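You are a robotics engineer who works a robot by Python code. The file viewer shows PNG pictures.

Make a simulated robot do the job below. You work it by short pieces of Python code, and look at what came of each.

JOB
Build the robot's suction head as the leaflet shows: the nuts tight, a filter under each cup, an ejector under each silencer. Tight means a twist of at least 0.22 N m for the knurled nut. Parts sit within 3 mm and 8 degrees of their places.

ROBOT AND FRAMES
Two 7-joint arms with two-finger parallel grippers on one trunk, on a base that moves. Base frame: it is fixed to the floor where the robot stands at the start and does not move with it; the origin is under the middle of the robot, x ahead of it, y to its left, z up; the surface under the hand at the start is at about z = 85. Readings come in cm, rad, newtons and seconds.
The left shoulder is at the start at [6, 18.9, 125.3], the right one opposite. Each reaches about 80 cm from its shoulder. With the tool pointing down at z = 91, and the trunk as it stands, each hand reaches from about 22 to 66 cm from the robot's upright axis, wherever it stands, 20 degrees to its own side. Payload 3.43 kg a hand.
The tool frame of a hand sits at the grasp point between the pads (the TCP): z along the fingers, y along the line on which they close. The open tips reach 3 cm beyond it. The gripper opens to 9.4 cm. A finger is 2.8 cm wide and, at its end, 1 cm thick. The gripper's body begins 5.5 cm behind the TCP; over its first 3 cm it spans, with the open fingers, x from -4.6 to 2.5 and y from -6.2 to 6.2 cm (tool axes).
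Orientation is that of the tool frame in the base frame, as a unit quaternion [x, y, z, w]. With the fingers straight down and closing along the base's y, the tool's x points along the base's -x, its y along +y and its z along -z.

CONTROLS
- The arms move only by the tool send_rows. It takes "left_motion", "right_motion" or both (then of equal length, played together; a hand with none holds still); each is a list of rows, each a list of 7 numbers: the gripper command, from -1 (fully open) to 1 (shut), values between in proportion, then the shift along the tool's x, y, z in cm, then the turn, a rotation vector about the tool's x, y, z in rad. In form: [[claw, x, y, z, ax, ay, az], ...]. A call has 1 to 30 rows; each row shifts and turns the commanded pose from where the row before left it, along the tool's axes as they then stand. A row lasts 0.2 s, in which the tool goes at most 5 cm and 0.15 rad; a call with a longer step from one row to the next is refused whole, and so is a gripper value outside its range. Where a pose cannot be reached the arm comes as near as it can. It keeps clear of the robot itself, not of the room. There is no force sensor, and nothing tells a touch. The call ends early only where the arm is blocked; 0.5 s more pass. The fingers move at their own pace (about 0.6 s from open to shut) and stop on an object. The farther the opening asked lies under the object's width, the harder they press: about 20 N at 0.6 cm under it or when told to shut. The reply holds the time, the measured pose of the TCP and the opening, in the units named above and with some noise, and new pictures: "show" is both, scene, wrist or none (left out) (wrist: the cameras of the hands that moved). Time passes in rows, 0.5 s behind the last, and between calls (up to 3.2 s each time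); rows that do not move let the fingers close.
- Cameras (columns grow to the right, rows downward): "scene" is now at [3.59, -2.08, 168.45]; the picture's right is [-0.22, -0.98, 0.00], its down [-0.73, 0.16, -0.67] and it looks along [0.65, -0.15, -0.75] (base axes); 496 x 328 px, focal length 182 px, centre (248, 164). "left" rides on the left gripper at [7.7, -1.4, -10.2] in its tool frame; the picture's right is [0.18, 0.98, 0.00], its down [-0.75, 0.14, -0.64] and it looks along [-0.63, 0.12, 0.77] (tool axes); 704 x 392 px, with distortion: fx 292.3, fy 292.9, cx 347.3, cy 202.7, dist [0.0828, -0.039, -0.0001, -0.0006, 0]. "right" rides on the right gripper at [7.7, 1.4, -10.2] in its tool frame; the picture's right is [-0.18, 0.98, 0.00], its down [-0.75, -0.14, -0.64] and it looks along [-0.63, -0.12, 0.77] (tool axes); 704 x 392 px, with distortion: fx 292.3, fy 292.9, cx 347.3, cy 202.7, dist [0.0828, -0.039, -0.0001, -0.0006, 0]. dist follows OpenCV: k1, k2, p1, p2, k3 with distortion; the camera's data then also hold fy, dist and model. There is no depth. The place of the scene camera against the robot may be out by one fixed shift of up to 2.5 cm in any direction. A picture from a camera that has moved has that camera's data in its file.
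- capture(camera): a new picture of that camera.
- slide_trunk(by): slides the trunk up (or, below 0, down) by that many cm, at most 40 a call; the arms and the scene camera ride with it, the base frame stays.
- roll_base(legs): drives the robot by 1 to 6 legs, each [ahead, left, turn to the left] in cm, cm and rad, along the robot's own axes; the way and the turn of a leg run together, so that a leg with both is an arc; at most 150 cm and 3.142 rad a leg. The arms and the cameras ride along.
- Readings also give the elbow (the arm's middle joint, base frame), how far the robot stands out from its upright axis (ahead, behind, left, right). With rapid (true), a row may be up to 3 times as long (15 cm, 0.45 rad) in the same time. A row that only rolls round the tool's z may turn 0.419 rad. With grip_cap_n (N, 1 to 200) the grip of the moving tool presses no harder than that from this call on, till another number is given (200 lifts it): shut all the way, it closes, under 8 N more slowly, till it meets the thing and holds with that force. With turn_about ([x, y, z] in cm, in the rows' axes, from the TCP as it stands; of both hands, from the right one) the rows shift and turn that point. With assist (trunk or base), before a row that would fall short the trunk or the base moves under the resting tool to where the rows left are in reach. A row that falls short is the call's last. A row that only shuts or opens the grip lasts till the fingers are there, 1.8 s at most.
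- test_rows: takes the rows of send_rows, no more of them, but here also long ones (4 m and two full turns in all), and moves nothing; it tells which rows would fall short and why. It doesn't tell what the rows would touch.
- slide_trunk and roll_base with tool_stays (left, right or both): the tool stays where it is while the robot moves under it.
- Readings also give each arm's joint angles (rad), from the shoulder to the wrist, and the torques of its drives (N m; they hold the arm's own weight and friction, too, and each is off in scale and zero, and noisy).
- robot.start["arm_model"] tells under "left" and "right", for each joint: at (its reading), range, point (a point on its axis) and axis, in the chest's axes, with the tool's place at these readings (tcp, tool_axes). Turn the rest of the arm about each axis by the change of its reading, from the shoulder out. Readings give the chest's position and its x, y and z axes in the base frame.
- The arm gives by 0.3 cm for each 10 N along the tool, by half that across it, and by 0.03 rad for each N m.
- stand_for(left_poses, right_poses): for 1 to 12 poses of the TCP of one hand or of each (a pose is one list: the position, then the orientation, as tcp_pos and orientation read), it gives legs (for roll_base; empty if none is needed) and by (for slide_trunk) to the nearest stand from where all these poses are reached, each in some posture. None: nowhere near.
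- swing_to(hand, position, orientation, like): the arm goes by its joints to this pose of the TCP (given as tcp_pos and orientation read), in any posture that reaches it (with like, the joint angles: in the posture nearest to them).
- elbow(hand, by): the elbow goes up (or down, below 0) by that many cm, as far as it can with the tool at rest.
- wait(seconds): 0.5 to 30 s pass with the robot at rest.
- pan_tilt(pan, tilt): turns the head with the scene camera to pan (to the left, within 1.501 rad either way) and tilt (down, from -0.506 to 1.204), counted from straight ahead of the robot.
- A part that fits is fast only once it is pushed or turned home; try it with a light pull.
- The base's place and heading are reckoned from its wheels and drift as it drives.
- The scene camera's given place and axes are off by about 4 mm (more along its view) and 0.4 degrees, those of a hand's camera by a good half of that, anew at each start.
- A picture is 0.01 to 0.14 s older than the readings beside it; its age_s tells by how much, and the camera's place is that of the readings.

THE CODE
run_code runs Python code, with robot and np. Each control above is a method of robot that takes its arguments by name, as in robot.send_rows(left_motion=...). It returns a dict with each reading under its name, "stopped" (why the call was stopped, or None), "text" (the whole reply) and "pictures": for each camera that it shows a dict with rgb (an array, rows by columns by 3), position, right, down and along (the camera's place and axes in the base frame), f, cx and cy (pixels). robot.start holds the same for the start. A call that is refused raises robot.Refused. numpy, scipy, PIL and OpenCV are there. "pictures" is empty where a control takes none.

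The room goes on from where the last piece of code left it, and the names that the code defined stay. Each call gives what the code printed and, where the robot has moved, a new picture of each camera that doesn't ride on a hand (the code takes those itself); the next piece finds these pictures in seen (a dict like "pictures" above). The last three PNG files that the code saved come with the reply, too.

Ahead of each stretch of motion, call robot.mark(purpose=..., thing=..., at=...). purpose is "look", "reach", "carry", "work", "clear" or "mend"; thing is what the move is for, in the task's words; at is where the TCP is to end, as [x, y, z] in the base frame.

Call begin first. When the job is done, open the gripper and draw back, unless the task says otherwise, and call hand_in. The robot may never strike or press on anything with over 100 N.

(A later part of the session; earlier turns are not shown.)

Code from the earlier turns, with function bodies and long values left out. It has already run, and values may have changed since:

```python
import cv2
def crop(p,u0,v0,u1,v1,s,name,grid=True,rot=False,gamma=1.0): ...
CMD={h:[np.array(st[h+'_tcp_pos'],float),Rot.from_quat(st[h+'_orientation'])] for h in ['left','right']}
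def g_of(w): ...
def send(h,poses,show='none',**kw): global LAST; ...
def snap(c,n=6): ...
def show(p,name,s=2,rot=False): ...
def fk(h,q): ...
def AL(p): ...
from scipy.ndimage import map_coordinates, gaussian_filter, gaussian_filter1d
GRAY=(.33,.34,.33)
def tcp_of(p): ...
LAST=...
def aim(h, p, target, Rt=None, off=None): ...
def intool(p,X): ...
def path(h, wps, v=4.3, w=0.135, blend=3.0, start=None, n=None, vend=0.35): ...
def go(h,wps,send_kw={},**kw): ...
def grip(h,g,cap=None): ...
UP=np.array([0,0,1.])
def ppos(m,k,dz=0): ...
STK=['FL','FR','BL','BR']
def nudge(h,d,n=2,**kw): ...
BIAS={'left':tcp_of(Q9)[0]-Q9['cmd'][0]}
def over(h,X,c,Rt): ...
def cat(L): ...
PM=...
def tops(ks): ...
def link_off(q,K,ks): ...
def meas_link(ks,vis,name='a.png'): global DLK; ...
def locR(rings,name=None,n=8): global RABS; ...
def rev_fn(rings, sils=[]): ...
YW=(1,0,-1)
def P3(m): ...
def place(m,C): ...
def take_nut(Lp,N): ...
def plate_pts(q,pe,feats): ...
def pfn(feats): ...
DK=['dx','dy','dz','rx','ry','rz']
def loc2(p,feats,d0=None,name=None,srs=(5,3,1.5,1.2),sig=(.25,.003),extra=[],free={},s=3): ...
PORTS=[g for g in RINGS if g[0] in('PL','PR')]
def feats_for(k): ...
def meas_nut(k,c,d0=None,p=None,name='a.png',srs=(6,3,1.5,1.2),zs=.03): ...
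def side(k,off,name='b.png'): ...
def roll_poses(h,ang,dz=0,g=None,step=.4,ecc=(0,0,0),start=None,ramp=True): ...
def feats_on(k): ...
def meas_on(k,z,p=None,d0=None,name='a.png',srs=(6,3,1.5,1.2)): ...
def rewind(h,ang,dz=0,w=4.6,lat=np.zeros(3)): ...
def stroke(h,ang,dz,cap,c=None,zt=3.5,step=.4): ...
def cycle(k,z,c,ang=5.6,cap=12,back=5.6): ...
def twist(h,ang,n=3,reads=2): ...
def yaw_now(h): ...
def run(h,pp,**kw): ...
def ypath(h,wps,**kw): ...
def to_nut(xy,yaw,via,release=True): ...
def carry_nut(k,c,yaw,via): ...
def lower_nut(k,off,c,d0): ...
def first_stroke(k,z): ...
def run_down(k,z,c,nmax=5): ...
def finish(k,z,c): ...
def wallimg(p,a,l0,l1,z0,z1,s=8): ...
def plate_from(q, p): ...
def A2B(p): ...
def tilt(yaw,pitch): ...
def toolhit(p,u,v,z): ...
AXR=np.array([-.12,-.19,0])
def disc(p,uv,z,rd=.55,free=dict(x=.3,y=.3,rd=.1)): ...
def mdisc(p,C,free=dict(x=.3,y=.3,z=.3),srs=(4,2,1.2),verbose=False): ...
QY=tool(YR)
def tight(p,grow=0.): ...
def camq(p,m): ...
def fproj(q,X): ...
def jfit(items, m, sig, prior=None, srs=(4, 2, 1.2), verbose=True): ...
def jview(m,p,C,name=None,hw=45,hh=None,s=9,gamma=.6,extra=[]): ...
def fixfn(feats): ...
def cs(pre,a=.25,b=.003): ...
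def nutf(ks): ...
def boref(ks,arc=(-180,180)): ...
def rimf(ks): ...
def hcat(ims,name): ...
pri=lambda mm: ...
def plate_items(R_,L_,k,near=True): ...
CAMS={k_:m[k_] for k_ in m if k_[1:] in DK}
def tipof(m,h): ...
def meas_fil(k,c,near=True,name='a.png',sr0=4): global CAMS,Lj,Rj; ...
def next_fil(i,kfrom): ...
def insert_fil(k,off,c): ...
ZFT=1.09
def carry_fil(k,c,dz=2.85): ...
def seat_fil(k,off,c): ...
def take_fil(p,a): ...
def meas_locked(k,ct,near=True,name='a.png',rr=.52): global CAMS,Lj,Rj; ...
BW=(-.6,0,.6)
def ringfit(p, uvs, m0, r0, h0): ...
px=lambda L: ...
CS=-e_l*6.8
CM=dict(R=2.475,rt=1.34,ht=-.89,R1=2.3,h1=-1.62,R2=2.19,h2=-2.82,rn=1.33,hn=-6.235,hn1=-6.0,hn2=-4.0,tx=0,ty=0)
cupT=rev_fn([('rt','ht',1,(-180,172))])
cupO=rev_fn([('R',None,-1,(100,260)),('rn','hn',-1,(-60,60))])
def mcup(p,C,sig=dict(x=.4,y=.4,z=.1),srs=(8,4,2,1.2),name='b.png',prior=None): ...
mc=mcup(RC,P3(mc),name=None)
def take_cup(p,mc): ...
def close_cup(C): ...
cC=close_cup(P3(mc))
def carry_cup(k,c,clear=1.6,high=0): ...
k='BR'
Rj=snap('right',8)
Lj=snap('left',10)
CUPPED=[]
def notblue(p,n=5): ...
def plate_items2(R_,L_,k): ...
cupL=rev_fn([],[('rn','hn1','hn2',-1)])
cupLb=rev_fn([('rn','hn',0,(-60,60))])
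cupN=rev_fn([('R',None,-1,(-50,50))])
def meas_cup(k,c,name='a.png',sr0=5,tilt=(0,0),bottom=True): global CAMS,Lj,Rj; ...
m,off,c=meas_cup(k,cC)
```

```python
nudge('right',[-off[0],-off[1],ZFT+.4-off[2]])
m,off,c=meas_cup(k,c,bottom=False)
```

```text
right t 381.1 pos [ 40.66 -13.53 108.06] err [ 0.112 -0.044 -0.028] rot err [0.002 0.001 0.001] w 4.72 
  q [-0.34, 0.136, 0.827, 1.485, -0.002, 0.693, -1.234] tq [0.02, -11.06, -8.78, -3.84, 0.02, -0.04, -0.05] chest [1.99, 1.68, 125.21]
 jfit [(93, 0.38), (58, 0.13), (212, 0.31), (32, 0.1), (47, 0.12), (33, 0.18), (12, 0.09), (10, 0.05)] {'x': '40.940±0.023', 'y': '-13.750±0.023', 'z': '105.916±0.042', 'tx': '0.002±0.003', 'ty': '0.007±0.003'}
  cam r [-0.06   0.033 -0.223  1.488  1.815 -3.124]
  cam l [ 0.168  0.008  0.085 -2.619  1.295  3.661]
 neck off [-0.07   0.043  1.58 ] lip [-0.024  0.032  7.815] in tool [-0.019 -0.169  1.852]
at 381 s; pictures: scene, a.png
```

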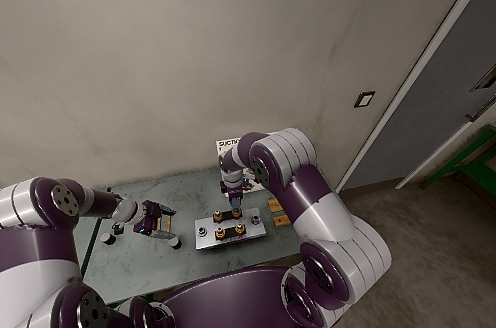

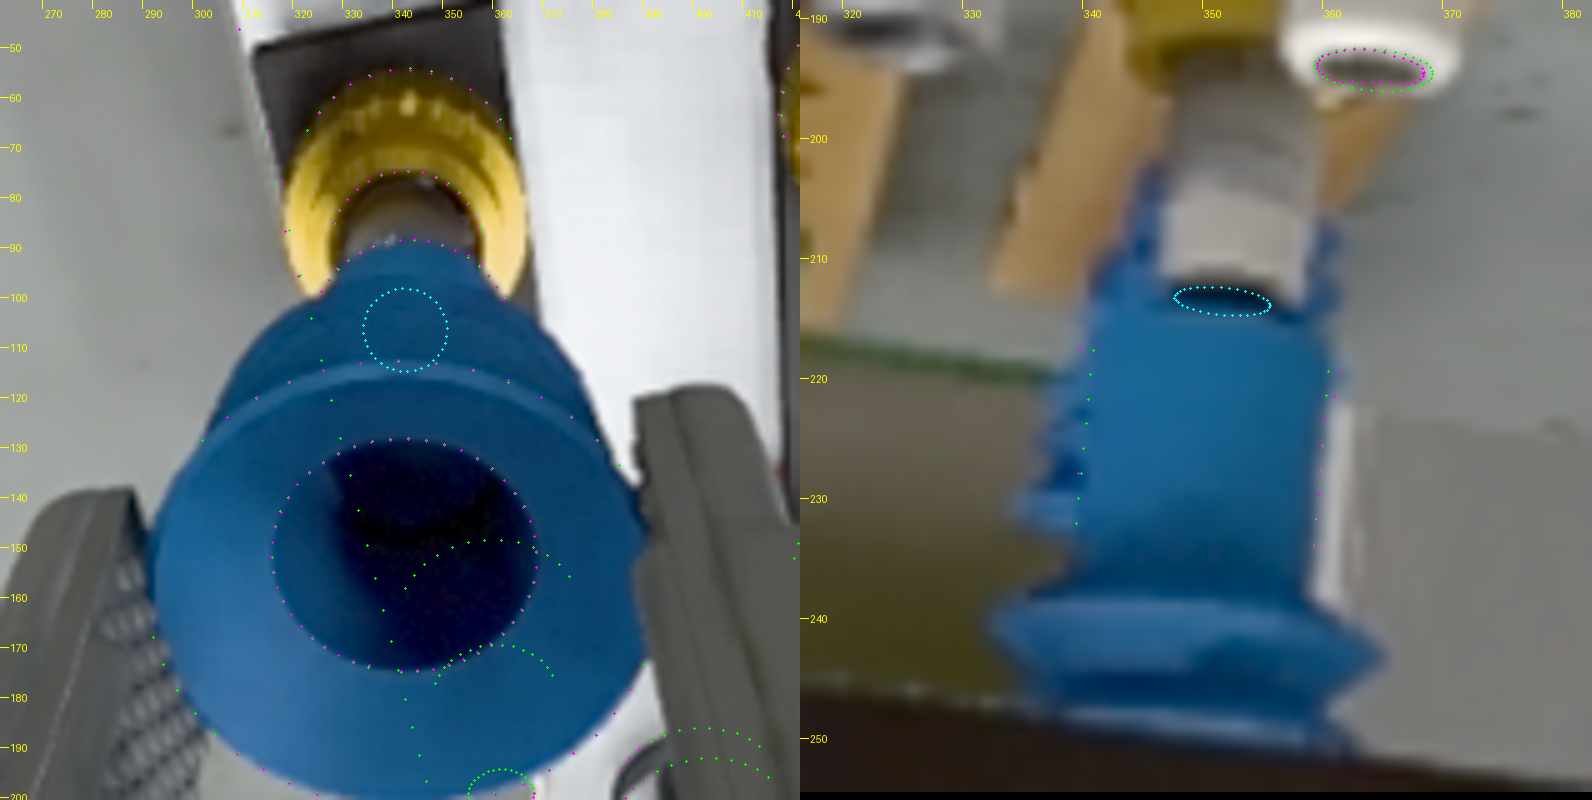

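```python
def force(h,ref,now=None):
    now=now or LAST; q=np.array(now[h+'_joint angles']); t0,M0,_=fk(h,q); J=[]
    for i in range(7):
        dq=np.zeros(7); dq[i]=1e-4; t,M,_=fk(h,q+dq); J.append((t-t0)/1e-4/100)
    J=np.array(J); dt=np.array(now[h+'_joint torques'])-np.array(ref[h+'_joint torques']); W=np.array([.5,.5,.7,1,3,3,3])
    F=np.linalg.lstsq(J*W[:,None],dt*W,rcond=None)[0]; print('  force on the part ~',np.round(F,1)); return F
REF=LAST; p0=CMD['right'][0]; lat=np.array([-off[0],-off[1],0])
go('right',[(p0+lat-UP*.3,None,None),(p0+lat+UP*(-.6-off[2]),None,None)],v=.7,blend=.1); force('right',REF)
m,off,c=meas_cup(k,c,bottom=True)
```

```text
right t 382.6 pos [ 40.85 -13.37 105.9 ] err [ 0.232  0.16  -0.008] rot err [-0.003  0.003 -0.002] w 4.72 
  q [-0.342, 0.182, 0.848, 1.468, -0.003, 0.646, -1.229] tq [-0.64, -10.6, -9.12, -4.13, 0.14, -0.15, -0.03] chest [1.99, 1.67, 125.21]
  force on the part ~ [ 0.2  1.3 -0.2]
 jfit [(112, 0.3), (49, 0.19), (219, 0.32), (32, 0.12), (47, 0.1), (33, 0.2), (12, 0.19), (12, 0.15), (15, 0.11)] {'x': '41.065±0.020', 'y': '-13.703±0.017', 'z': '103.889±0.020', 'tx': '-0.002±0.003', 'ty': '0.008±0.003'}
  cam r [-0.065 -0.056 -0.054  2.794  4.349 -2.986]
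  cam l [ 0.16   0.015  0.077 -3.14   0.484  3.607]
 neck off [ 0.049  0.069 -0.447] lip [0.1   0.08  5.788] in tool [-0.02  -0.168  1.858]
at 383 s; pictures: scene, a.png
```

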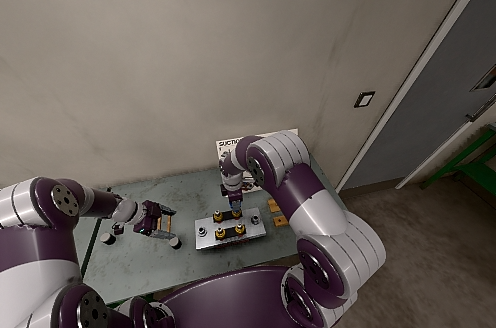

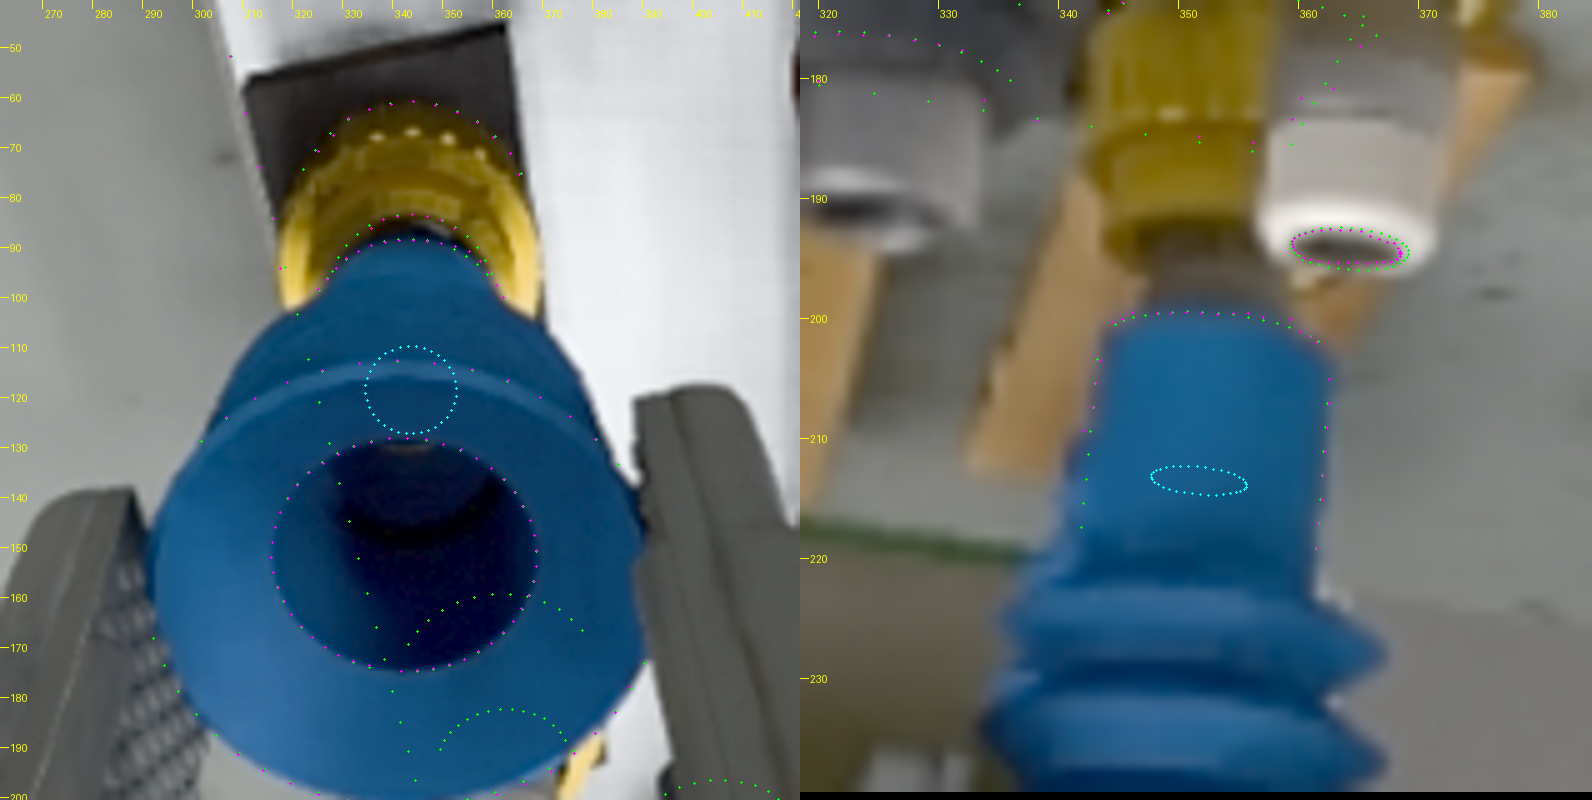

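```python
robot.mark(purpose='work',thing='cup',at=(CMD['right'][0]-UP*1.3).tolist())
REF=LAST; p0=CMD['right'][0]; lat=np.array([-.07,-.07,0])
send('right',[(p0,QY,1.0)]+[(p0+lat*s-UP*1.25*s,QY,1.0) for s in (.25,.55,.85,1)],grip_cap_n=200); force('right',REF)
m,off,c=meas_cup(k,c,bottom=True)
```

```text
right t 383.9 pos [ 40.73 -13.47 104.91] err [0.182 0.13  0.252] rot err [-0.002 -0.004 -0.005] w 4.66 
  q [-0.342, 0.199, 0.864, 1.463, -0.007, 0.611, -1.227] tq [-1.04, -8.97, -7.6, -3.26, 0.49, -0.21, -0.05] chest [1.9, 1.57, 125.13]
  force on the part ~ [-0.6  2.5 -4.8]
 jfit [(89, 0.28), (44, 0.32), (198, 0.31), (32, 0.16), (47, 0.11), (33, 0.26), (12, 0.28), (16, 0.15), (13, 0.23)] {'x': '40.963±0.018', 'y': '-13.732±0.020', 'z': '102.640±0.022', 'tx': '-0.011±0.003', 'ty': '-0.006±0.003'}
  cam r [-0.109  0.009 -0.253  0.886  2.688 -1.022]
  cam l [ 0.175 -0.068 -0.116 -3.252  1.351  1.416]
 neck off [ 0.035 -0.016 -1.695] lip [-0.002  0.051  4.539] in tool [-0.022 -0.164  1.851]
at 384 s; pictures: scene, a.png
```

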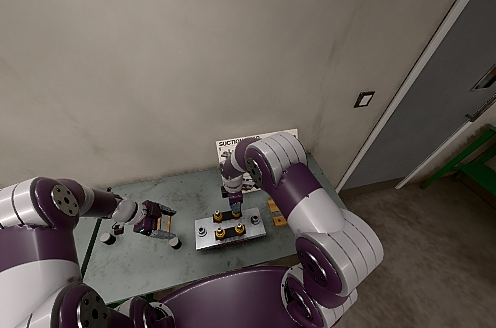

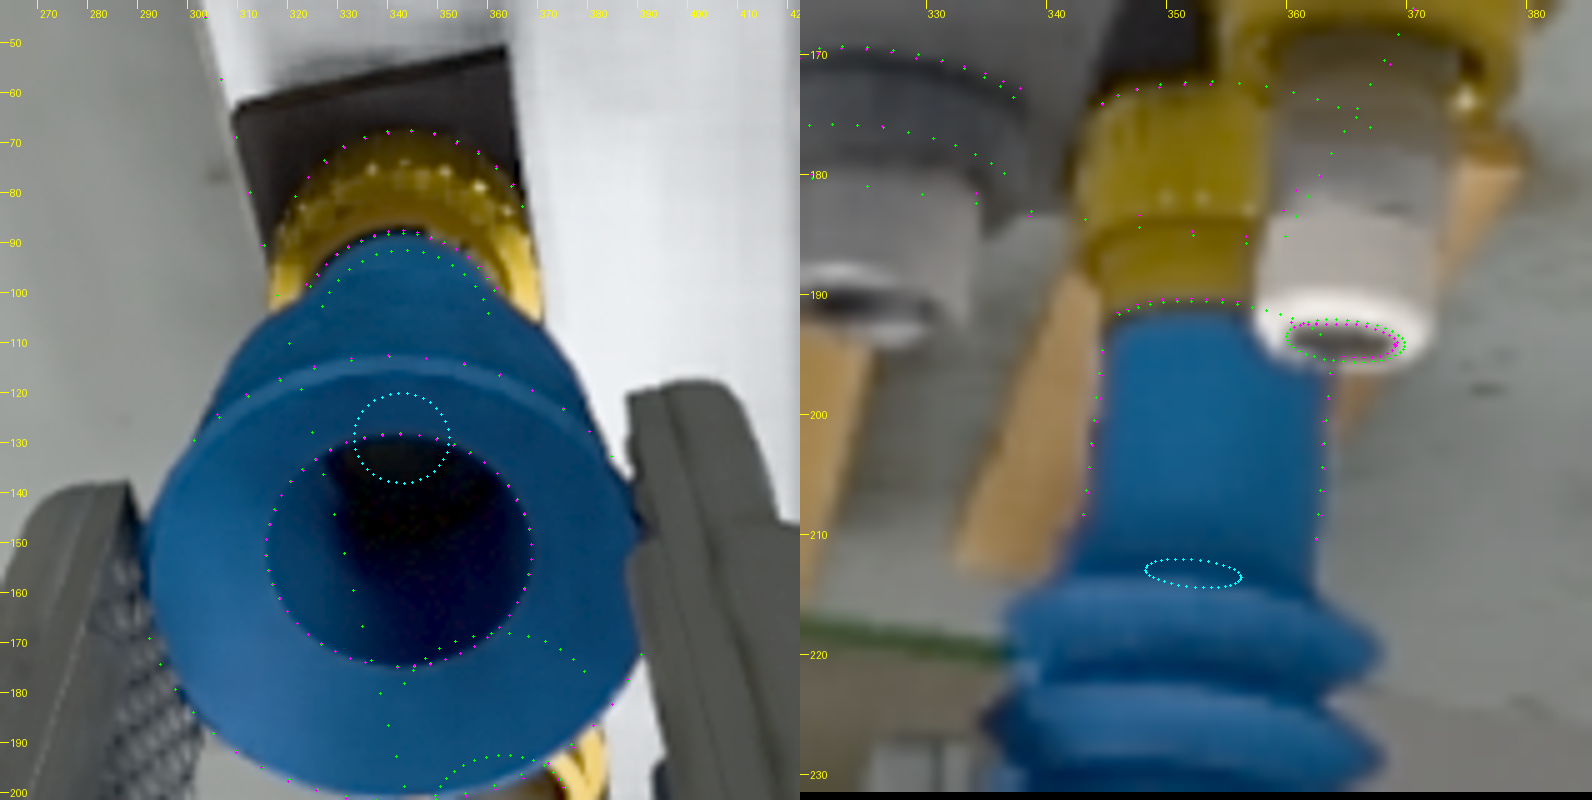

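```python
cupLb=rev_fn([('rn','hn',-1,(-60,60))]); cupLr=rev_fn([('R2','h2',-1,(-50,50))])
def cupz(L_,k,z,name=None,R_=None):
    # height of the neck's bottom from the left picture alone (cup on the stem's axis)
    ML=tight(L_); IP=plate_items2(Rj,L_,k)[2:]
    m=jfit(IP,CAMS,cs('l',.2),srs=(3,1.2),verbose=False); m=place({**m,**CM},ppos(PM,k,z-CM['hn']))
    m=jfit([(L_,cupLb,BW,ML),(L_,cupL,BW,ML)],m,{'x':.04,'y':.02,'z':.3},srs=(4,2,1.2),verbose=False); z=m['z']+CM['hn']-PM['zt']; print(' side view: neck bottom dz %.3f'%z)
    return z,jview(m,L_,ppos(PM,k,0),name,hw=22,hh=30,s=12,extra=[(ppos(PM,k,-1.71),1.44),(P3(m)+UP*CM['h2'],CM['R2'])])
z0,i0=cupz(Lj,k,-1.55)
nudge('right',[-.03,-.03,-.4],n=2); force('right',REF)
L2_=snap('left',12); z1,i1=cupz(L2_,k,-1.6); hcat([i0,i1],'a.png')
R2_=snap('right',6); t,Q=tcp_of(R2_); b=mcup(R2_,t+Q.apply(c),dict(x=.2,y=.2,z=.2,tx=.03,ty=.03),srs=(3,1.5,1.2),name=None)
```

```text
side view: neck bottom dz -1.642
right t 384.5 pos [ 40.72 -13.47 104.91] err [0.202 0.16  0.652] rot err [-0.003 -0.005 -0.   ] w 4.66 
  q [-0.34, 0.199, 0.864, 1.464, -0.005, 0.607, -1.229] tq [-1.28, -4.92, -3.72, -0.53, 0.53, 0.05, -0.08] chest [1.9, 1.61, 125.14]
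  force on the part ~ [ -2.    2.4 -15.3]
 side view: neck bottom dz -1.641
 jfit [(47, 0.1), (33, 0.23)] {'x': '41.096±0.010', 'y': '-13.749±0.016', 'z': '102.920±0.025', 'tx': '-0.013±0.003', 'ty': '-0.008±0.003'}
 in tool [-0.02  -0.166  1.832]
at 385 s; pictures: scene, a.png
```

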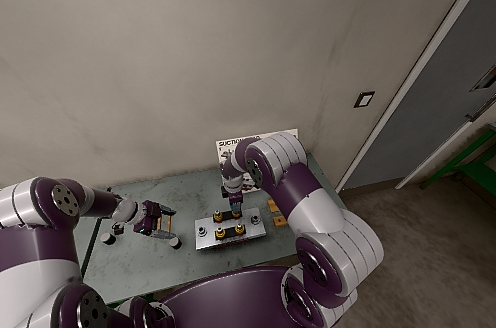

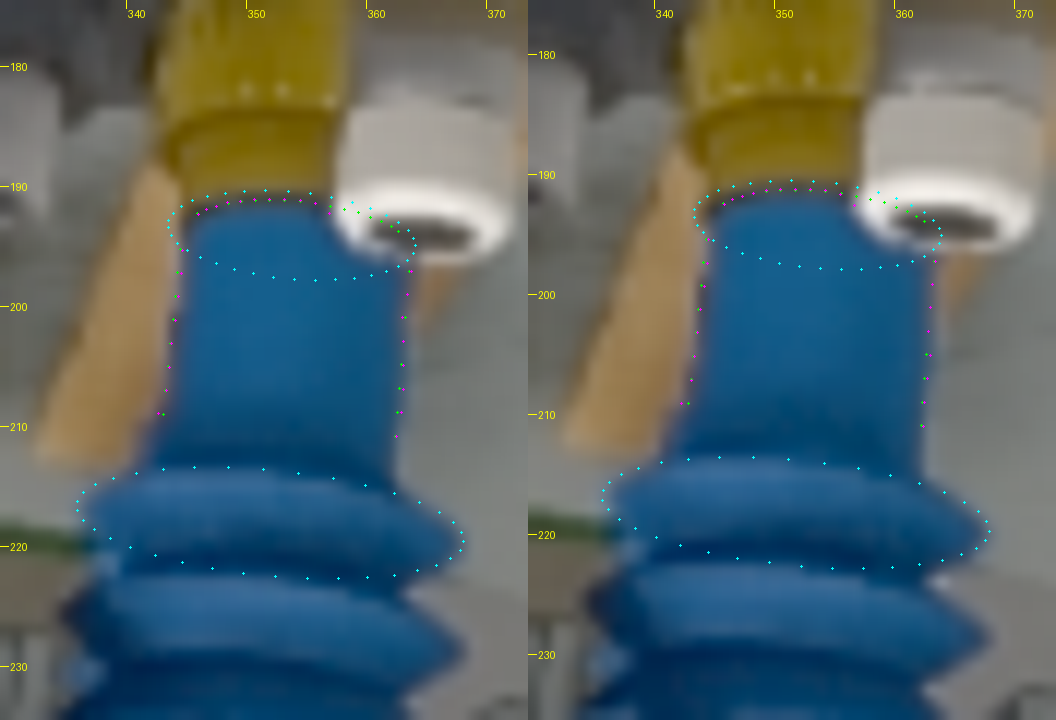

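```python
nudge('right',[.05,.05,.82],n=2); force('right',REF)
L3_=snap('left',12); z2,i2=cupz(L3_,k,-1.6); hcat([i1,i2],'a.png')
```

```text
right t 385.2 pos [ 40.73 -13.48 104.91] err [ 0.162  0.1   -0.168] rot err [-0.001 -0.006 -0.002] w 4.66 
  q [-0.342, 0.192, 0.864, 1.471, -0.005, 0.607, -1.229] tq [-1.33, -13.2, -10.06, -3.79, 0.28, 0.54, 0.06] chest [2.1, 1.53, 125.17]
  force on the part ~ [-3.9  0.1  7.1]
 side view: neck bottom dz -1.633
at 385 s; pictures: scene, a.png
```

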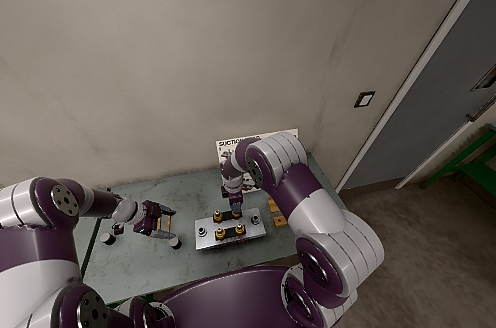

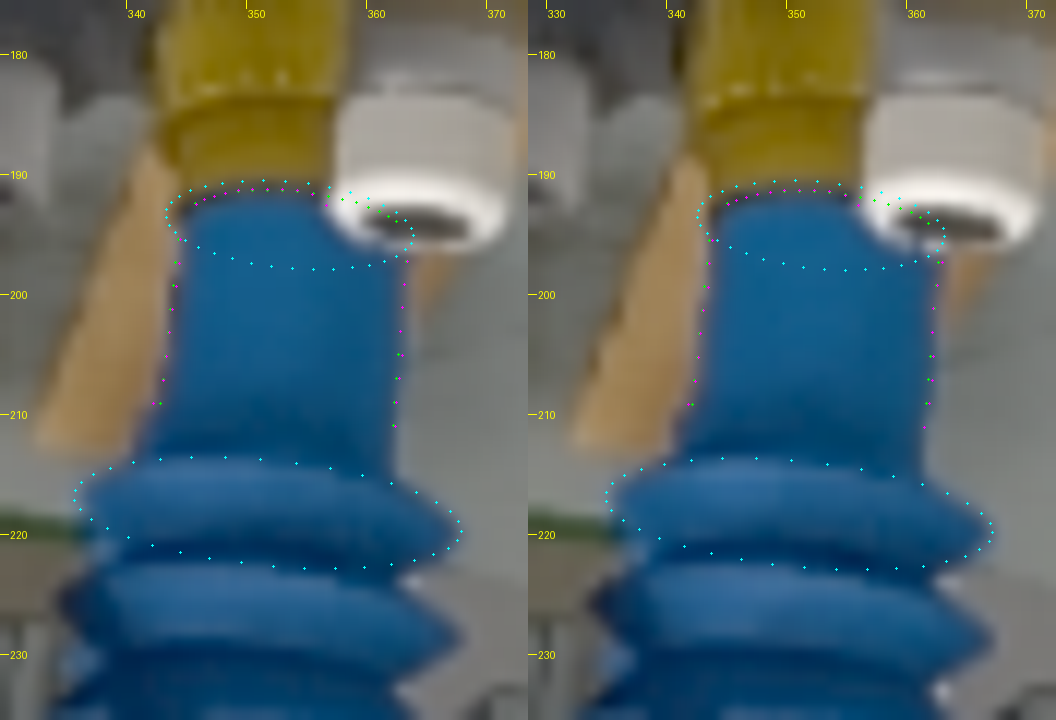

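```python
CUPPED.append(k); C0=np.array([40.86,-35.8,92.08]); BR_=np.array([.1,-.08,.03])
def next_cup(i,over_=0):
    p0=CMD['right'][0]; robot.mark(purpose='clear',thing='cup',at=(p0+UP*3).tolist())
    grip('right',g_of(5.6))
    X=C0+CS*i; hv=X-QY.apply(AXR+[0,0,4.6])-BR_
    robot.mark(purpose='reach',thing='cup',at=(hv-UP*2.7).tolist())
    u=(hv-p0)*[1,1,0]; u/=np.linalg.norm(u)
    pp=path('right',[(p0+UP*3.3,None,None),(p0+UP*3.3+u*(6+over_),None,g_of(6.3)),(hv+UP*2.3,None,None),(hv,None,None)],blend=[1.4,4,2]); print(len(pp),[ tuple(round(float(x),1) for x in AL(a[0])) for a in pp]); run('right',pp)
    p=snap('right',8); return p,mcup(p,X,srs=(10,5,2,1.2))
def take_cup(p,mc):
    tg=aim('right',p,P3(mc),off=AXR+[0,.02,2.05]); go('right',[(tg,None,None)],v=1.7); return close_cup(P3(mc))
p,mc=next_cup(1); RC2=p
assert np.linalg.norm(P3(mc)-(C0+CS))<.6
cC=take_cup(p,mc)
```

```text
right t 386.2 pos [ 40.74 -13.42 105.07] err [ 0.172  0.16  -0.008] rot err [ 0.002  0.004 -0.002] w 5.58 
  q [-0.34, 0.197, 0.857, 1.464, 0.003, 0.623, -1.237] tq [0.02, -11.55, -8.56, -3.41, 0.02, -0.06, -0.01] chest [2.16, 1.74, 125.14]
11 [(42.6, -4.3, 106.6), (42.9, -6.0, 108.4), (43.5, -9.8, 108.1), (44.2, -13.5, 107.0), (44.8, -17.0, 105.6), (45.4, -20.5, 104.1), (46.0, -24.1, 102.6), (46.6, -27.6, 101.1), (47.2, -31.0, 99.7), (47.5, -32.7, 98.0), (47.5, -32.8, 96.6)]
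right t 388.8 pos [ 39.32 -42.29  96.57] err [ 0.185  0.159 -0.08 ] rot err [-0.001  0.004 -0.002] w 6.28 
  q [0.379, 0.595, 0.785, 1.18, -0.005, 0.583, -1.948] tq [0.16, -14.46, -8.78, -3.31, -0.07, -0.12, 0.03] chest [2.06, 1.48, 125.24]
 jfit [(47, 0.1), (35, 0.11)] {'x': '39.446±0.007', 'y': '-42.562±0.013', 'z': '92.049±0.028'}
 in tool [0.074 0.051 4.473]
right t 390.4 pos [ 38.95 -42.57  94.27] err [0.088 0.034 0.041] rot err [-0.003  0.003 -0.002] w 6.28 
  q [0.389, 0.654, 0.796, 1.15, -0.007, 0.541, -1.955] tq [0.07, -14.25, -8.69, -3.51, 0.0, -0.05, 0.0] chest [2.04, 1.47, 125.24]
 jfit [(47, 0.1), (39, 0.2)] {'x': '39.388±0.007', 'y': '-42.545±0.012', 'z': '92.053±0.022'}
 in tool [-0.281 -0.209  2.126]
right t 391.6 pos [ 38.95 -42.58  94.28] err [0.088 0.024 0.051] rot err [-0.001  0.004 -0.005] w 4.69 
  q [0.389, 0.656, 0.792, 1.147, -0.009, 0.548, -1.955] tq [0.07, -14.31, -8.73, -3.38, -0.01, -0.05, -0.03] chest [2.04, 1.47, 125.24]
 jfit [(47, 0.18), (34, 0.1)] {'x': '39.320±0.010', 'y': '-42.527±0.017', 'z': '92.186±0.025', 'tx': '-0.000±0.003', 'ty': '-0.008±0.003'}
 in tool [-0.278 -0.17   2.106]
at 392 s; pictures: scene, b.png, c.png
```

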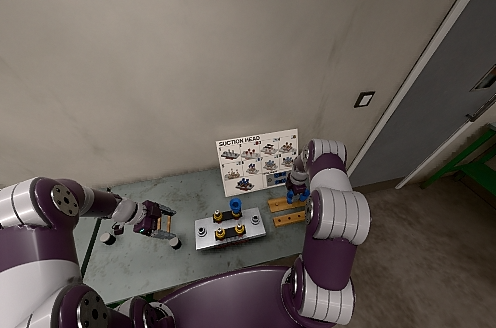

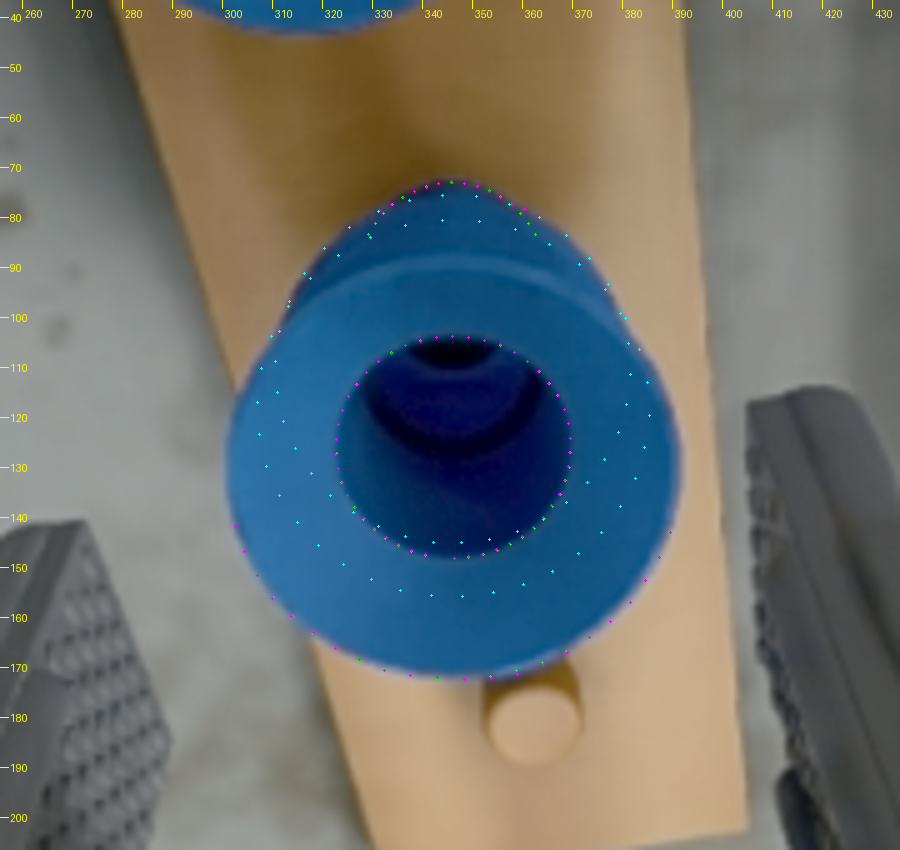

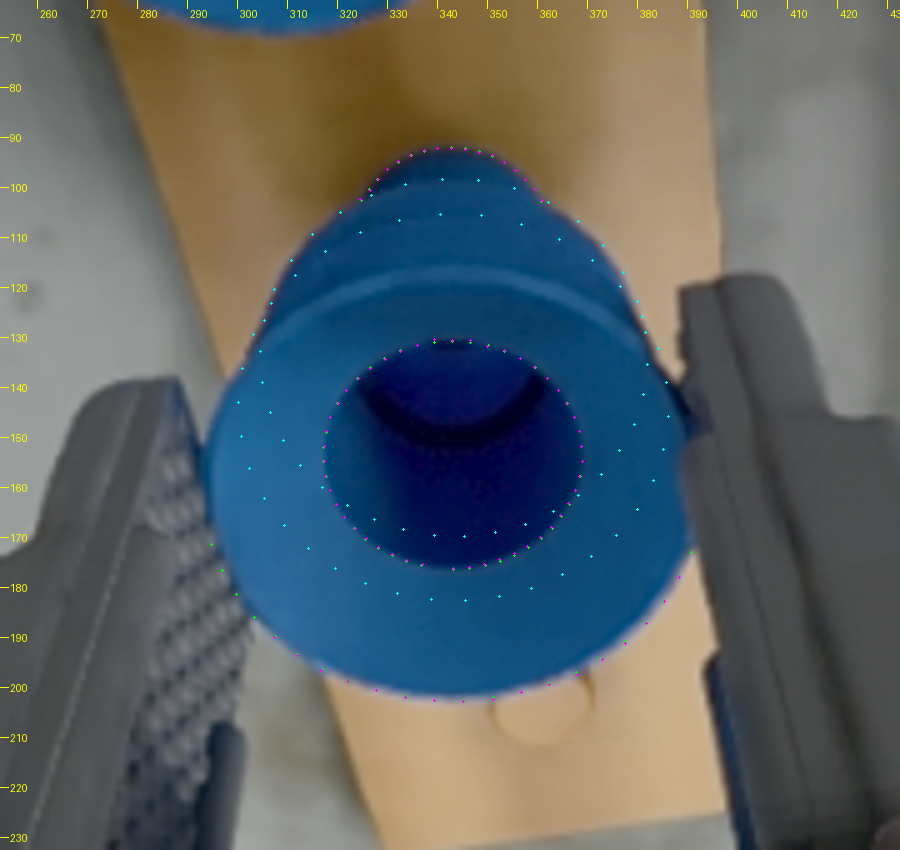

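```python
BIAS['right']=np.array([.22,-.03,-.25])
cupLb=rev_fn([('rn','hn',0,(-60,60))]); cupLbB=rev_fn([('rn','hn',-1,(-60,60))])
def meas_cup(k,c,name='a.png',sr0=5,tilt=(0,0),bottom=True):
    global CAMS,Rj,Lj
    Rj=snap('right',8); Lj=snap('left',8); IP=plate_items2(Rj,Lj,k); M=tight(Rj); ML=tight(Lj)
    m=jfit(IP,CAMS,{**cs('r',.2),**cs('l',.2)},srs=(sr0,2),verbose=False); t,Q=tcp_of(camq(Rj,m)); m=place({**m,**CM},t+Q.apply(c)); m.update(tx=tilt[0],ty=tilt[1])
    pri=lambda mm:(intool(camq(Rj,mm),P3(mm))-c)/[.15,.06,.3]
    m=jfit(IP+[(Rj,cupT,(0,.7,.3),M),(Rj,cupO,BW,M),(Rj,cupN,(0,.7,.3),M),(Lj,cupL,BW,ML)]+([(Lj,cupLbB,BW,ML)] if bottom else []),m,{**cs('r',.2),**cs('l',.2),'x':.3,'y':.3,'z':.3,'tx':.05,'ty':.05},prior=pri,srs=(4,2,1.2))
    CAMS={k_:m[k_] for k_ in m if k_[1:] in DK}; off=tipof(m,CM['hn'])-ppos(PM,k); c2=intool(camq(Rj,m),P3(m)); print(' neck off',off,'lip',P3(m)-ppos(PM,k),'in tool',c2)
    ex=[(ppos(PM,k,ZFT),.546)]
    hcat([jview(m,Rj,P3(m)-UP*4.5,hw=80,s=5,extra=ex),jview(m,Lj,tipof(m,-5.5),hw=33,s=12,extra=ex)],name); return m,off,c2
def cupz(L_,k,z,name=None):
    ML=tight(L_); IP=plate_items2(Rj,L_,k)[2:]
    m=jfit(IP,CAMS,cs('l',.2),srs=(3,1.2),verbose=False); m=place({**m,**CM},ppos(PM,k,z-CM['hn']))
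    m=jfit([(L_,cupLbB,BW,ML),(L_,cupL,BW,ML)],m,{'x':.04,'y':.02,'z':.3},srs=(4,2,1.2),verbose=False); z=m['z']+CM['hn']-PM['zt']; print(' side view: neck bottom dz %.3f'%z)
    return z,jview(m,L_,ppos(PM,k,0),name,hw=26,hh=34,s=12,extra=[(ppos(PM,k,-1.71),1.44),(P3(m)+UP*CM['h2'],CM['R2'])])
k='FR'; carry_cup(k,cC,clear=.75)
m,off,c=meas_cup(k,cC)
```

```text
12 [(47.3, -33.0, 95.8), (47.3, -33.0, 98.7), (46.4, -30.9, 101.6), (44.9, -27.5, 102.9), (43.5, -24.2, 104.2), (42.0, -20.9, 105.6), (40.5, -17.5, 106.9), (39.1, -14.2, 108.2), (37.6, -10.8, 109.5), (36.2, -7.5, 110.1), (35.2, -5.2, 109.8), (35.0, -4.8, 108.5)]
right t 394.6 pos [ 33.53 -12.19 108.83] err [0.443 0.218 0.297] rot err [-0.001  0.002 -0.005] w 4.69 
  q [-0.417, -0.075, 0.86, 1.772, -0.005, 0.586, -1.152] tq [0.07, -8.28, -8.01, -3.52, 0.0, 0.0, 0.0] chest [2.05, 1.63, 125.32]
 jfit [(83, 0.18), (38, 0.2), (206, 0.28), (34, 0.08), (47, 0.19), (34, 0.2), (13, 0.1), (16, 0.1), (17, 0.08)] {'x': '33.740±0.026', 'y': '-12.072±0.023', 'z': '106.470±0.022', 'tx': '0.002±0.003', 'ty': '-0.014±0.004'}
  cam r [-0.061  0.055 -0.041  2.521  2.422 -2.704]
  cam l [ 0.045  0.016 -0.01  -2.064 -0.78   1.395]
 neck off [0.292 0.143 2.135] lip [0.208 0.131 8.369] in tool [-0.28  -0.168  2.119]
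at 395 s; pictures: scene, a.png
```

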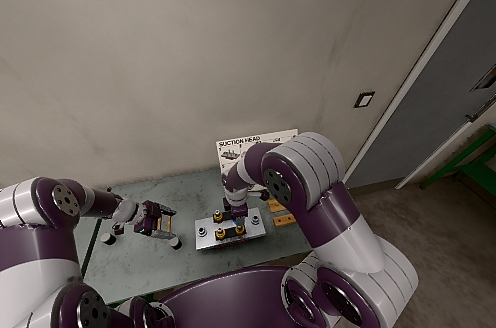

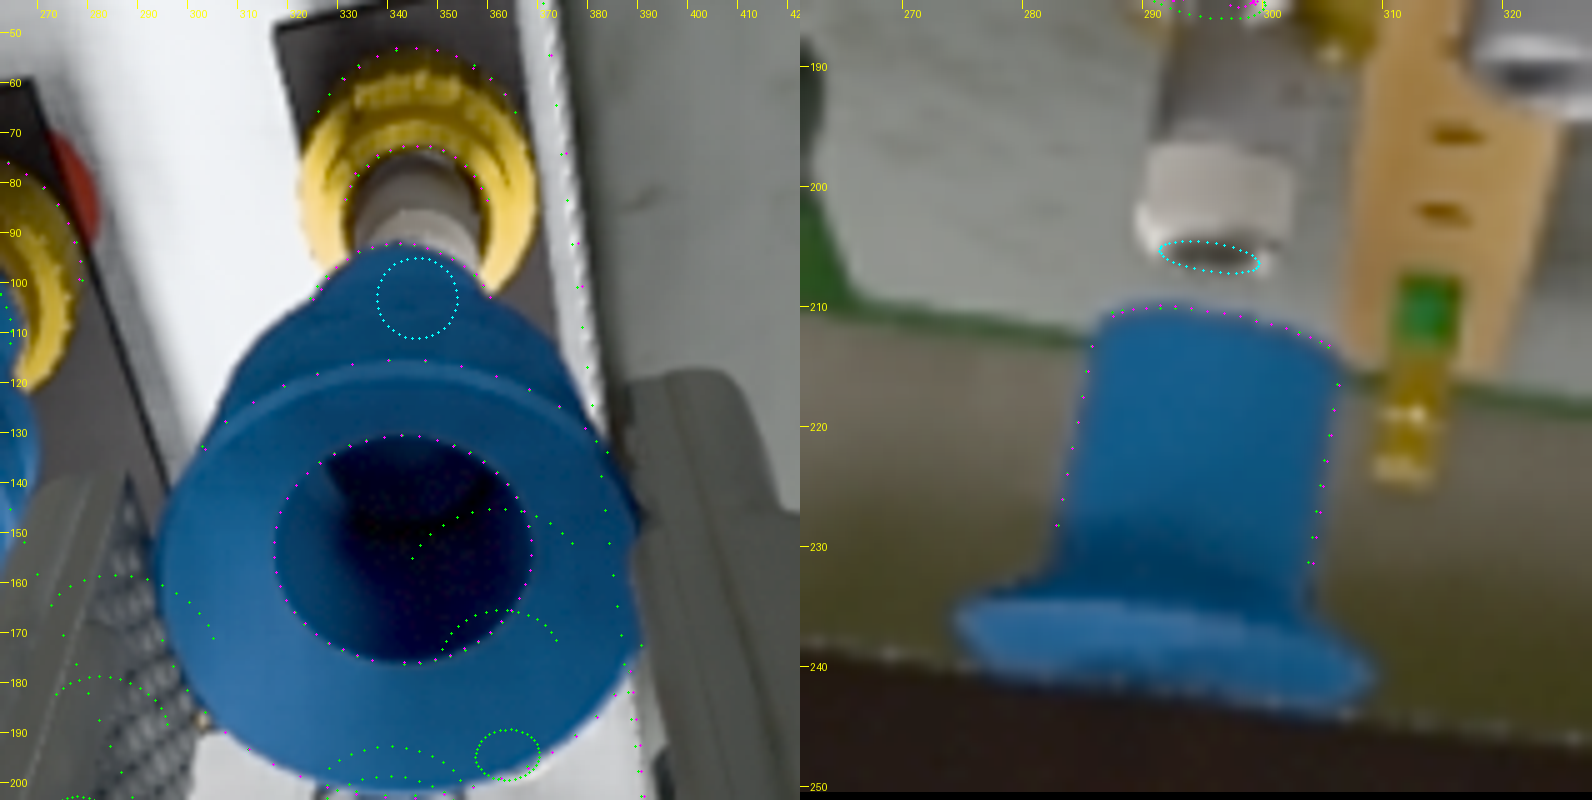

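```python
nudge('right',[-.2,-.09,-.55])
m,off,c=meas_cup(k,c,bottom=False,tilt=(m['tx'],m['ty']))
```

```text
right t 395.2 pos [ 33.18 -12.34 108.13] err [0.293 0.158 0.147] rot err [-0.001  0.002 -0.005] w 4.69 
  q [-0.412, -0.073, 0.874, 1.782, -0.005, 0.562, -1.157] tq [-0.17, -8.52, -8.01, -3.34, -0.07, -0.07, 0.04] chest [2.05, 1.63, 125.32]
 jfit [(112, 0.19), (38, 0.12), (210, 0.29), (33, 0.1), (47, 0.19), (34, 0.17), (12, 0.11), (16, 0.1)] {'x': '33.407±0.024', 'y': '-12.308±0.021', 'z': '105.849±0.049', 'tx': '-0.002±0.003', 'ty': '-0.010±0.004'}
  cam r [-0.043  0.003  0.005  1.722  3.472 -3.044]
  cam l [ 0.049  0.019 -0.002 -1.752  0.197  1.539]
 neck off [-0.06  -0.116  1.513] lip [-0.125 -0.106  7.748] in tool [-0.265 -0.164  2.089]
at 395 s; pictures: scene, a.png
```

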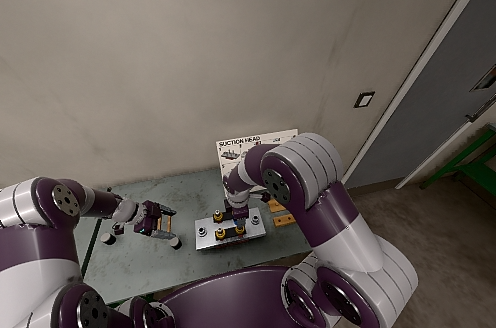

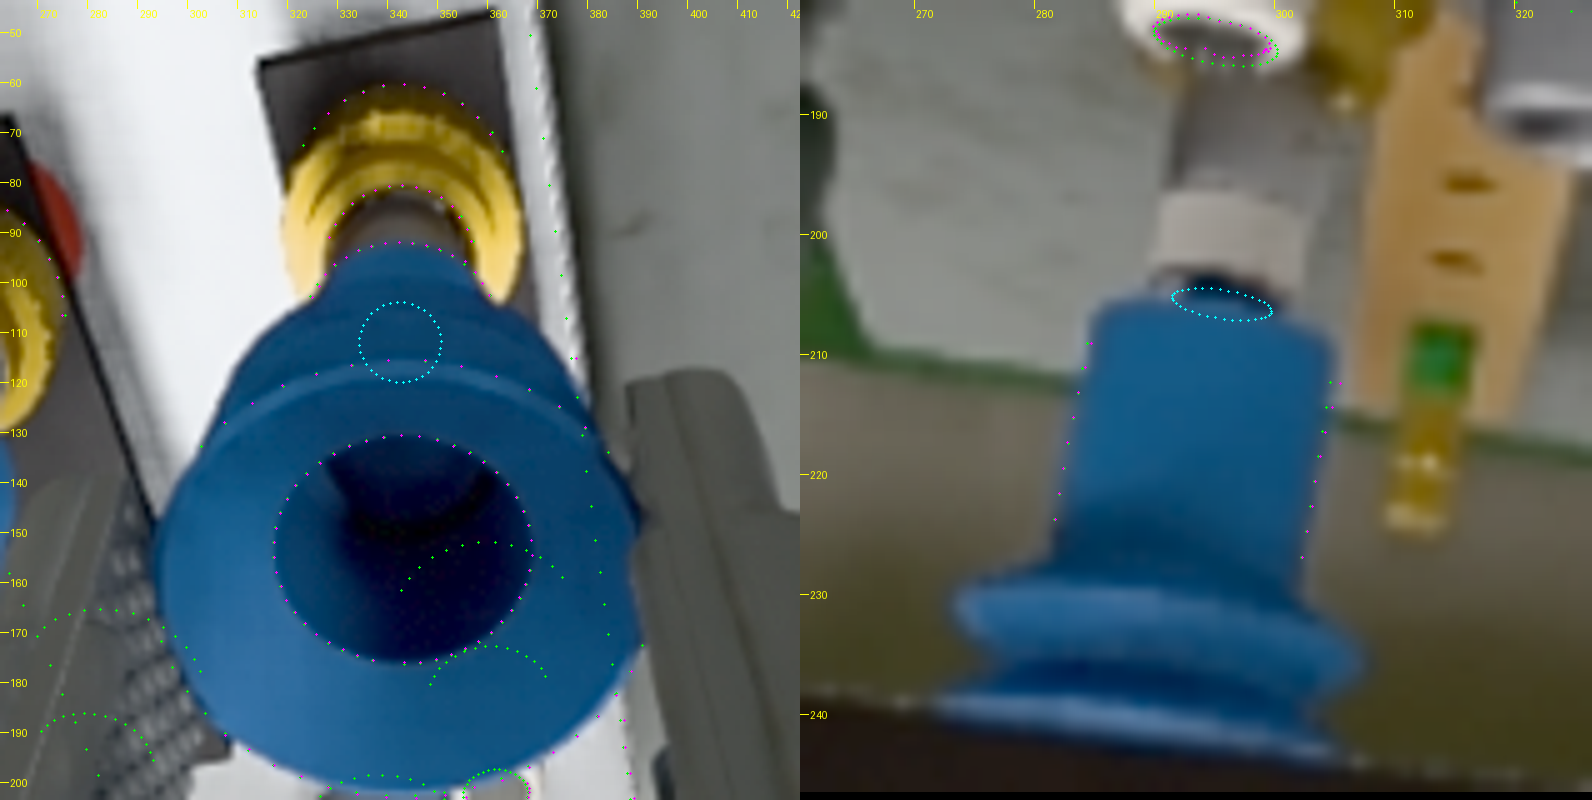

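```python
def seat_cup(k,m,off,c,extra=(0,0)):
    global REF
    REF=LAST; p0=CMD['right'][0]; lat=np.array([-off[0]+extra[0],-off[1]+extra[1],0])
    go('right',[(p0+lat-UP*.25,None,None),(p0+lat+UP*(-.6-off[2]),None,None)],v=.7,blend=.1); F=force('right',REF)
    m,off,c2=meas_cup(k,c,bottom=True,tilt=(m['tx'],m['ty']))
    assert off[2]<-.2 and abs(c2[2]-c[2])<.15 and np.linalg.norm(off[:2])<.2
    robot.mark(purpose='work',thing='cup',at=(CMD['right'][0]+UP*(-1.64-off[2])).tolist())
    REF=LAST; e0=LAST['right_tcp_pos'][2]-CMD['right'][0][2]; p0=CMD['right'][0]; lip=P3(m)-ppos(PM,k); lat=-np.r_[(lip+off)[:2]/2,0]*.8; d=1.6+off[2]+.5
    send('right',[(p0,QY,1.0)]+[(p0+lat*s-UP*d*s,QY,1.0) for s in (.2,.45,.7,.9,1)],grip_cap_n=200); F=force('right',REF)
    L_=snap('left',10); z1,i1=cupz(L_,k,-1.6); e1=LAST['right_tcp_pos'][2]-CMD['right'][0][2]
    if z1>-1.52: i1.save('b.png'); raise RuntimeError('not home')
    nudge('right',[0,0,e1-e0+.15],n=2); force('right',REF)
    L_=snap('left',10); z2,i2=cupz(L_,k,-1.6); hcat([i1,i2],'b.png')
seat_cup(k,m,off,c,extra=(.04,.0))
```

```text
right t 397.1 pos [ 33.31 -12.11 105.95] err [0.322 0.272 0.081] rot err [-0.001  0.002 -0.002] w 4.69 
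  q [-0.417, -0.024, 0.908, 1.759, -0.005, 0.501, -1.15] tq [0.05, -8.49, -8.03, -3.2, -0.01, -0.01, -0.01] chest [2.05, 1.64, 125.32]
  force on the part ~ [-0.4  0.2  0.2]
 jfit [(130, 0.2), (23, 0.19), (200, 0.26), (32, 0.08), (47, 0.1), (31, 0.21), (13, 0.18), (16, 0.08), (17, 0.02)] {'x': '33.519±0.024', 'y': '-12.119±0.022', 'z': '103.620±0.021', 'tx': '-0.007±0.003', 'ty': '-0.008±0.004'}
  cam r [ 0.026  0.091 -0.182  3.519  3.215 -1.855]
  cam l [ 0.087  0.037 -0.001 -2.176  1.026  0.67 ]
 neck off [ 0.036  0.042 -0.716] lip [-0.013  0.083  5.519] in tool [-0.266 -0.167  2.092]
right t 398.4 pos [ 33.26 -12.23 105.03] err [0.281 0.203 0.545] rot err [ 0.     0.003 -0.002] w 4.67 
  q [-0.41, 0.0, 0.922, 1.749, -0.002, 0.473, -1.161] tq [-0.52, -3.78, -3.53, -0.92, 0.11, -0.08, 0.05] chest [2.01, 1.61, 125.36]
  force on the part ~ [ -0.3   1.4 -15.6]
 side view: neck bottom dz -1.256
Traceback (most recent call last):
  File "code148", line 15, in <module>
    seat_cup(k,m,off,c,extra=(.04,.0))
    ~~~~~~~~^^^^^^^^^^^^^^^^^^^^^^^^^^
  File "code148", line 12, in seat_cup
    if z1>-1.52: i1.save('b.png'); raise RuntimeError('not home')
                                   ^^^^^^^^^^^^^^^^^^^^^^^^^^^^^^
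RuntimeError: not home
at 398 s; pictures: scene, a.png, b.png
```

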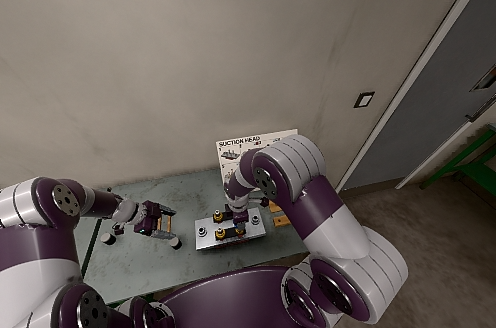

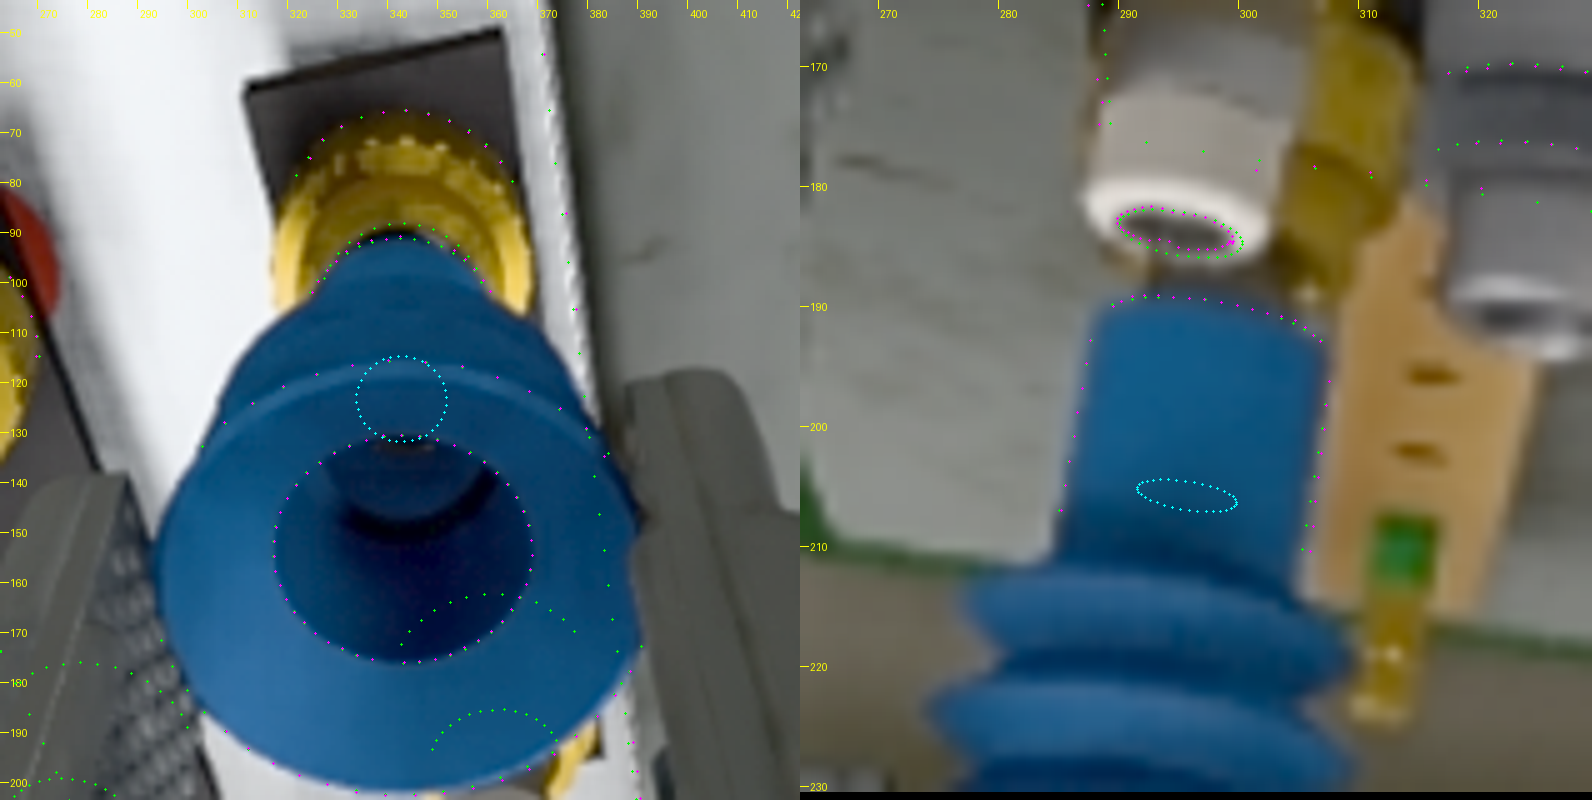

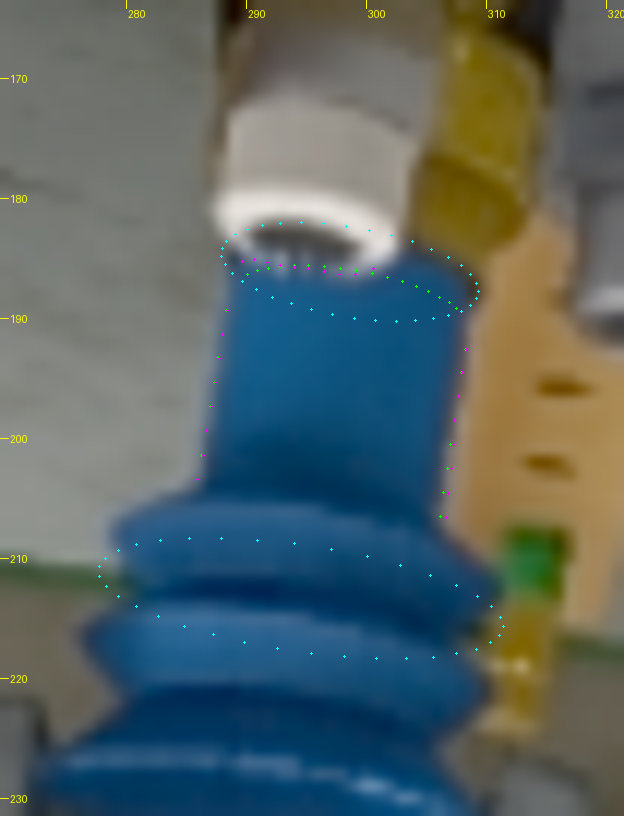

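```python
cupLr=rev_fn([('R2','h2',-1,(-50,50)),('R1','h1',-1,(-50,50))])
def cupz(L_,k,z,name=None):
    ML=tight(L_); IP=plate_items2(Rj,L_,k)[2:]
    m=jfit(IP,CAMS,cs('l',.2),srs=(3,1.2),verbose=False); m=place({**m,**CM},ppos(PM,k,z-CM['hn']))
    m=jfit([(L_,cupLr,(0,.5,.5),ML),(L_,cupL,BW,ML)],m,{'x':.04,'y':.02,'z':.3},srs=(4,2,1.2),verbose=False); z=m['z']+CM['hn']-PM['zt']; print(' side view: neck bottom dz %.3f'%z)
    return z,jview(m,L_,ppos(PM,k,0.6),name,hw=26,hh=34,s=12,extra=[(ppos(PM,k,-1.71),1.44),(P3(m)+UP*CM['hn'],CM['rn'])])
zz,i0=cupz(L2_,'BR',-1.6)
L_=snap('left',10); z1,i1=cupz(L_,k,-1.6)
assert abs(z1-zz)<.1
nudge('right',[0,0,.545-.081+.15],n=2); force('right',REF)
L_=snap('left',10); z2,i2=cupz(L_,k,-1.6); hcat([i0,i1,i2],'b.png')
```

```text
side view: neck bottom dz -1.602
 side view: neck bottom dz -1.667
right t 399.0 pos [ 33.29 -12.18 105.08] err [ 0.311  0.253 -0.019] rot err [-0.003  0.003 -0.002] w 4.65 
  q [-0.412, -0.005, 0.92, 1.754, -0.003, 0.475, -1.159] tq [-0.54, -8.54, -7.13, -1.99, 0.13, 0.4, 0.0] chest [2.1, 1.66, 125.3]
  force on the part ~ [-2.7  0.6 -0.2]
 side view: neck bottom dz -1.632
at 399 s; pictures: scene, b.png
```

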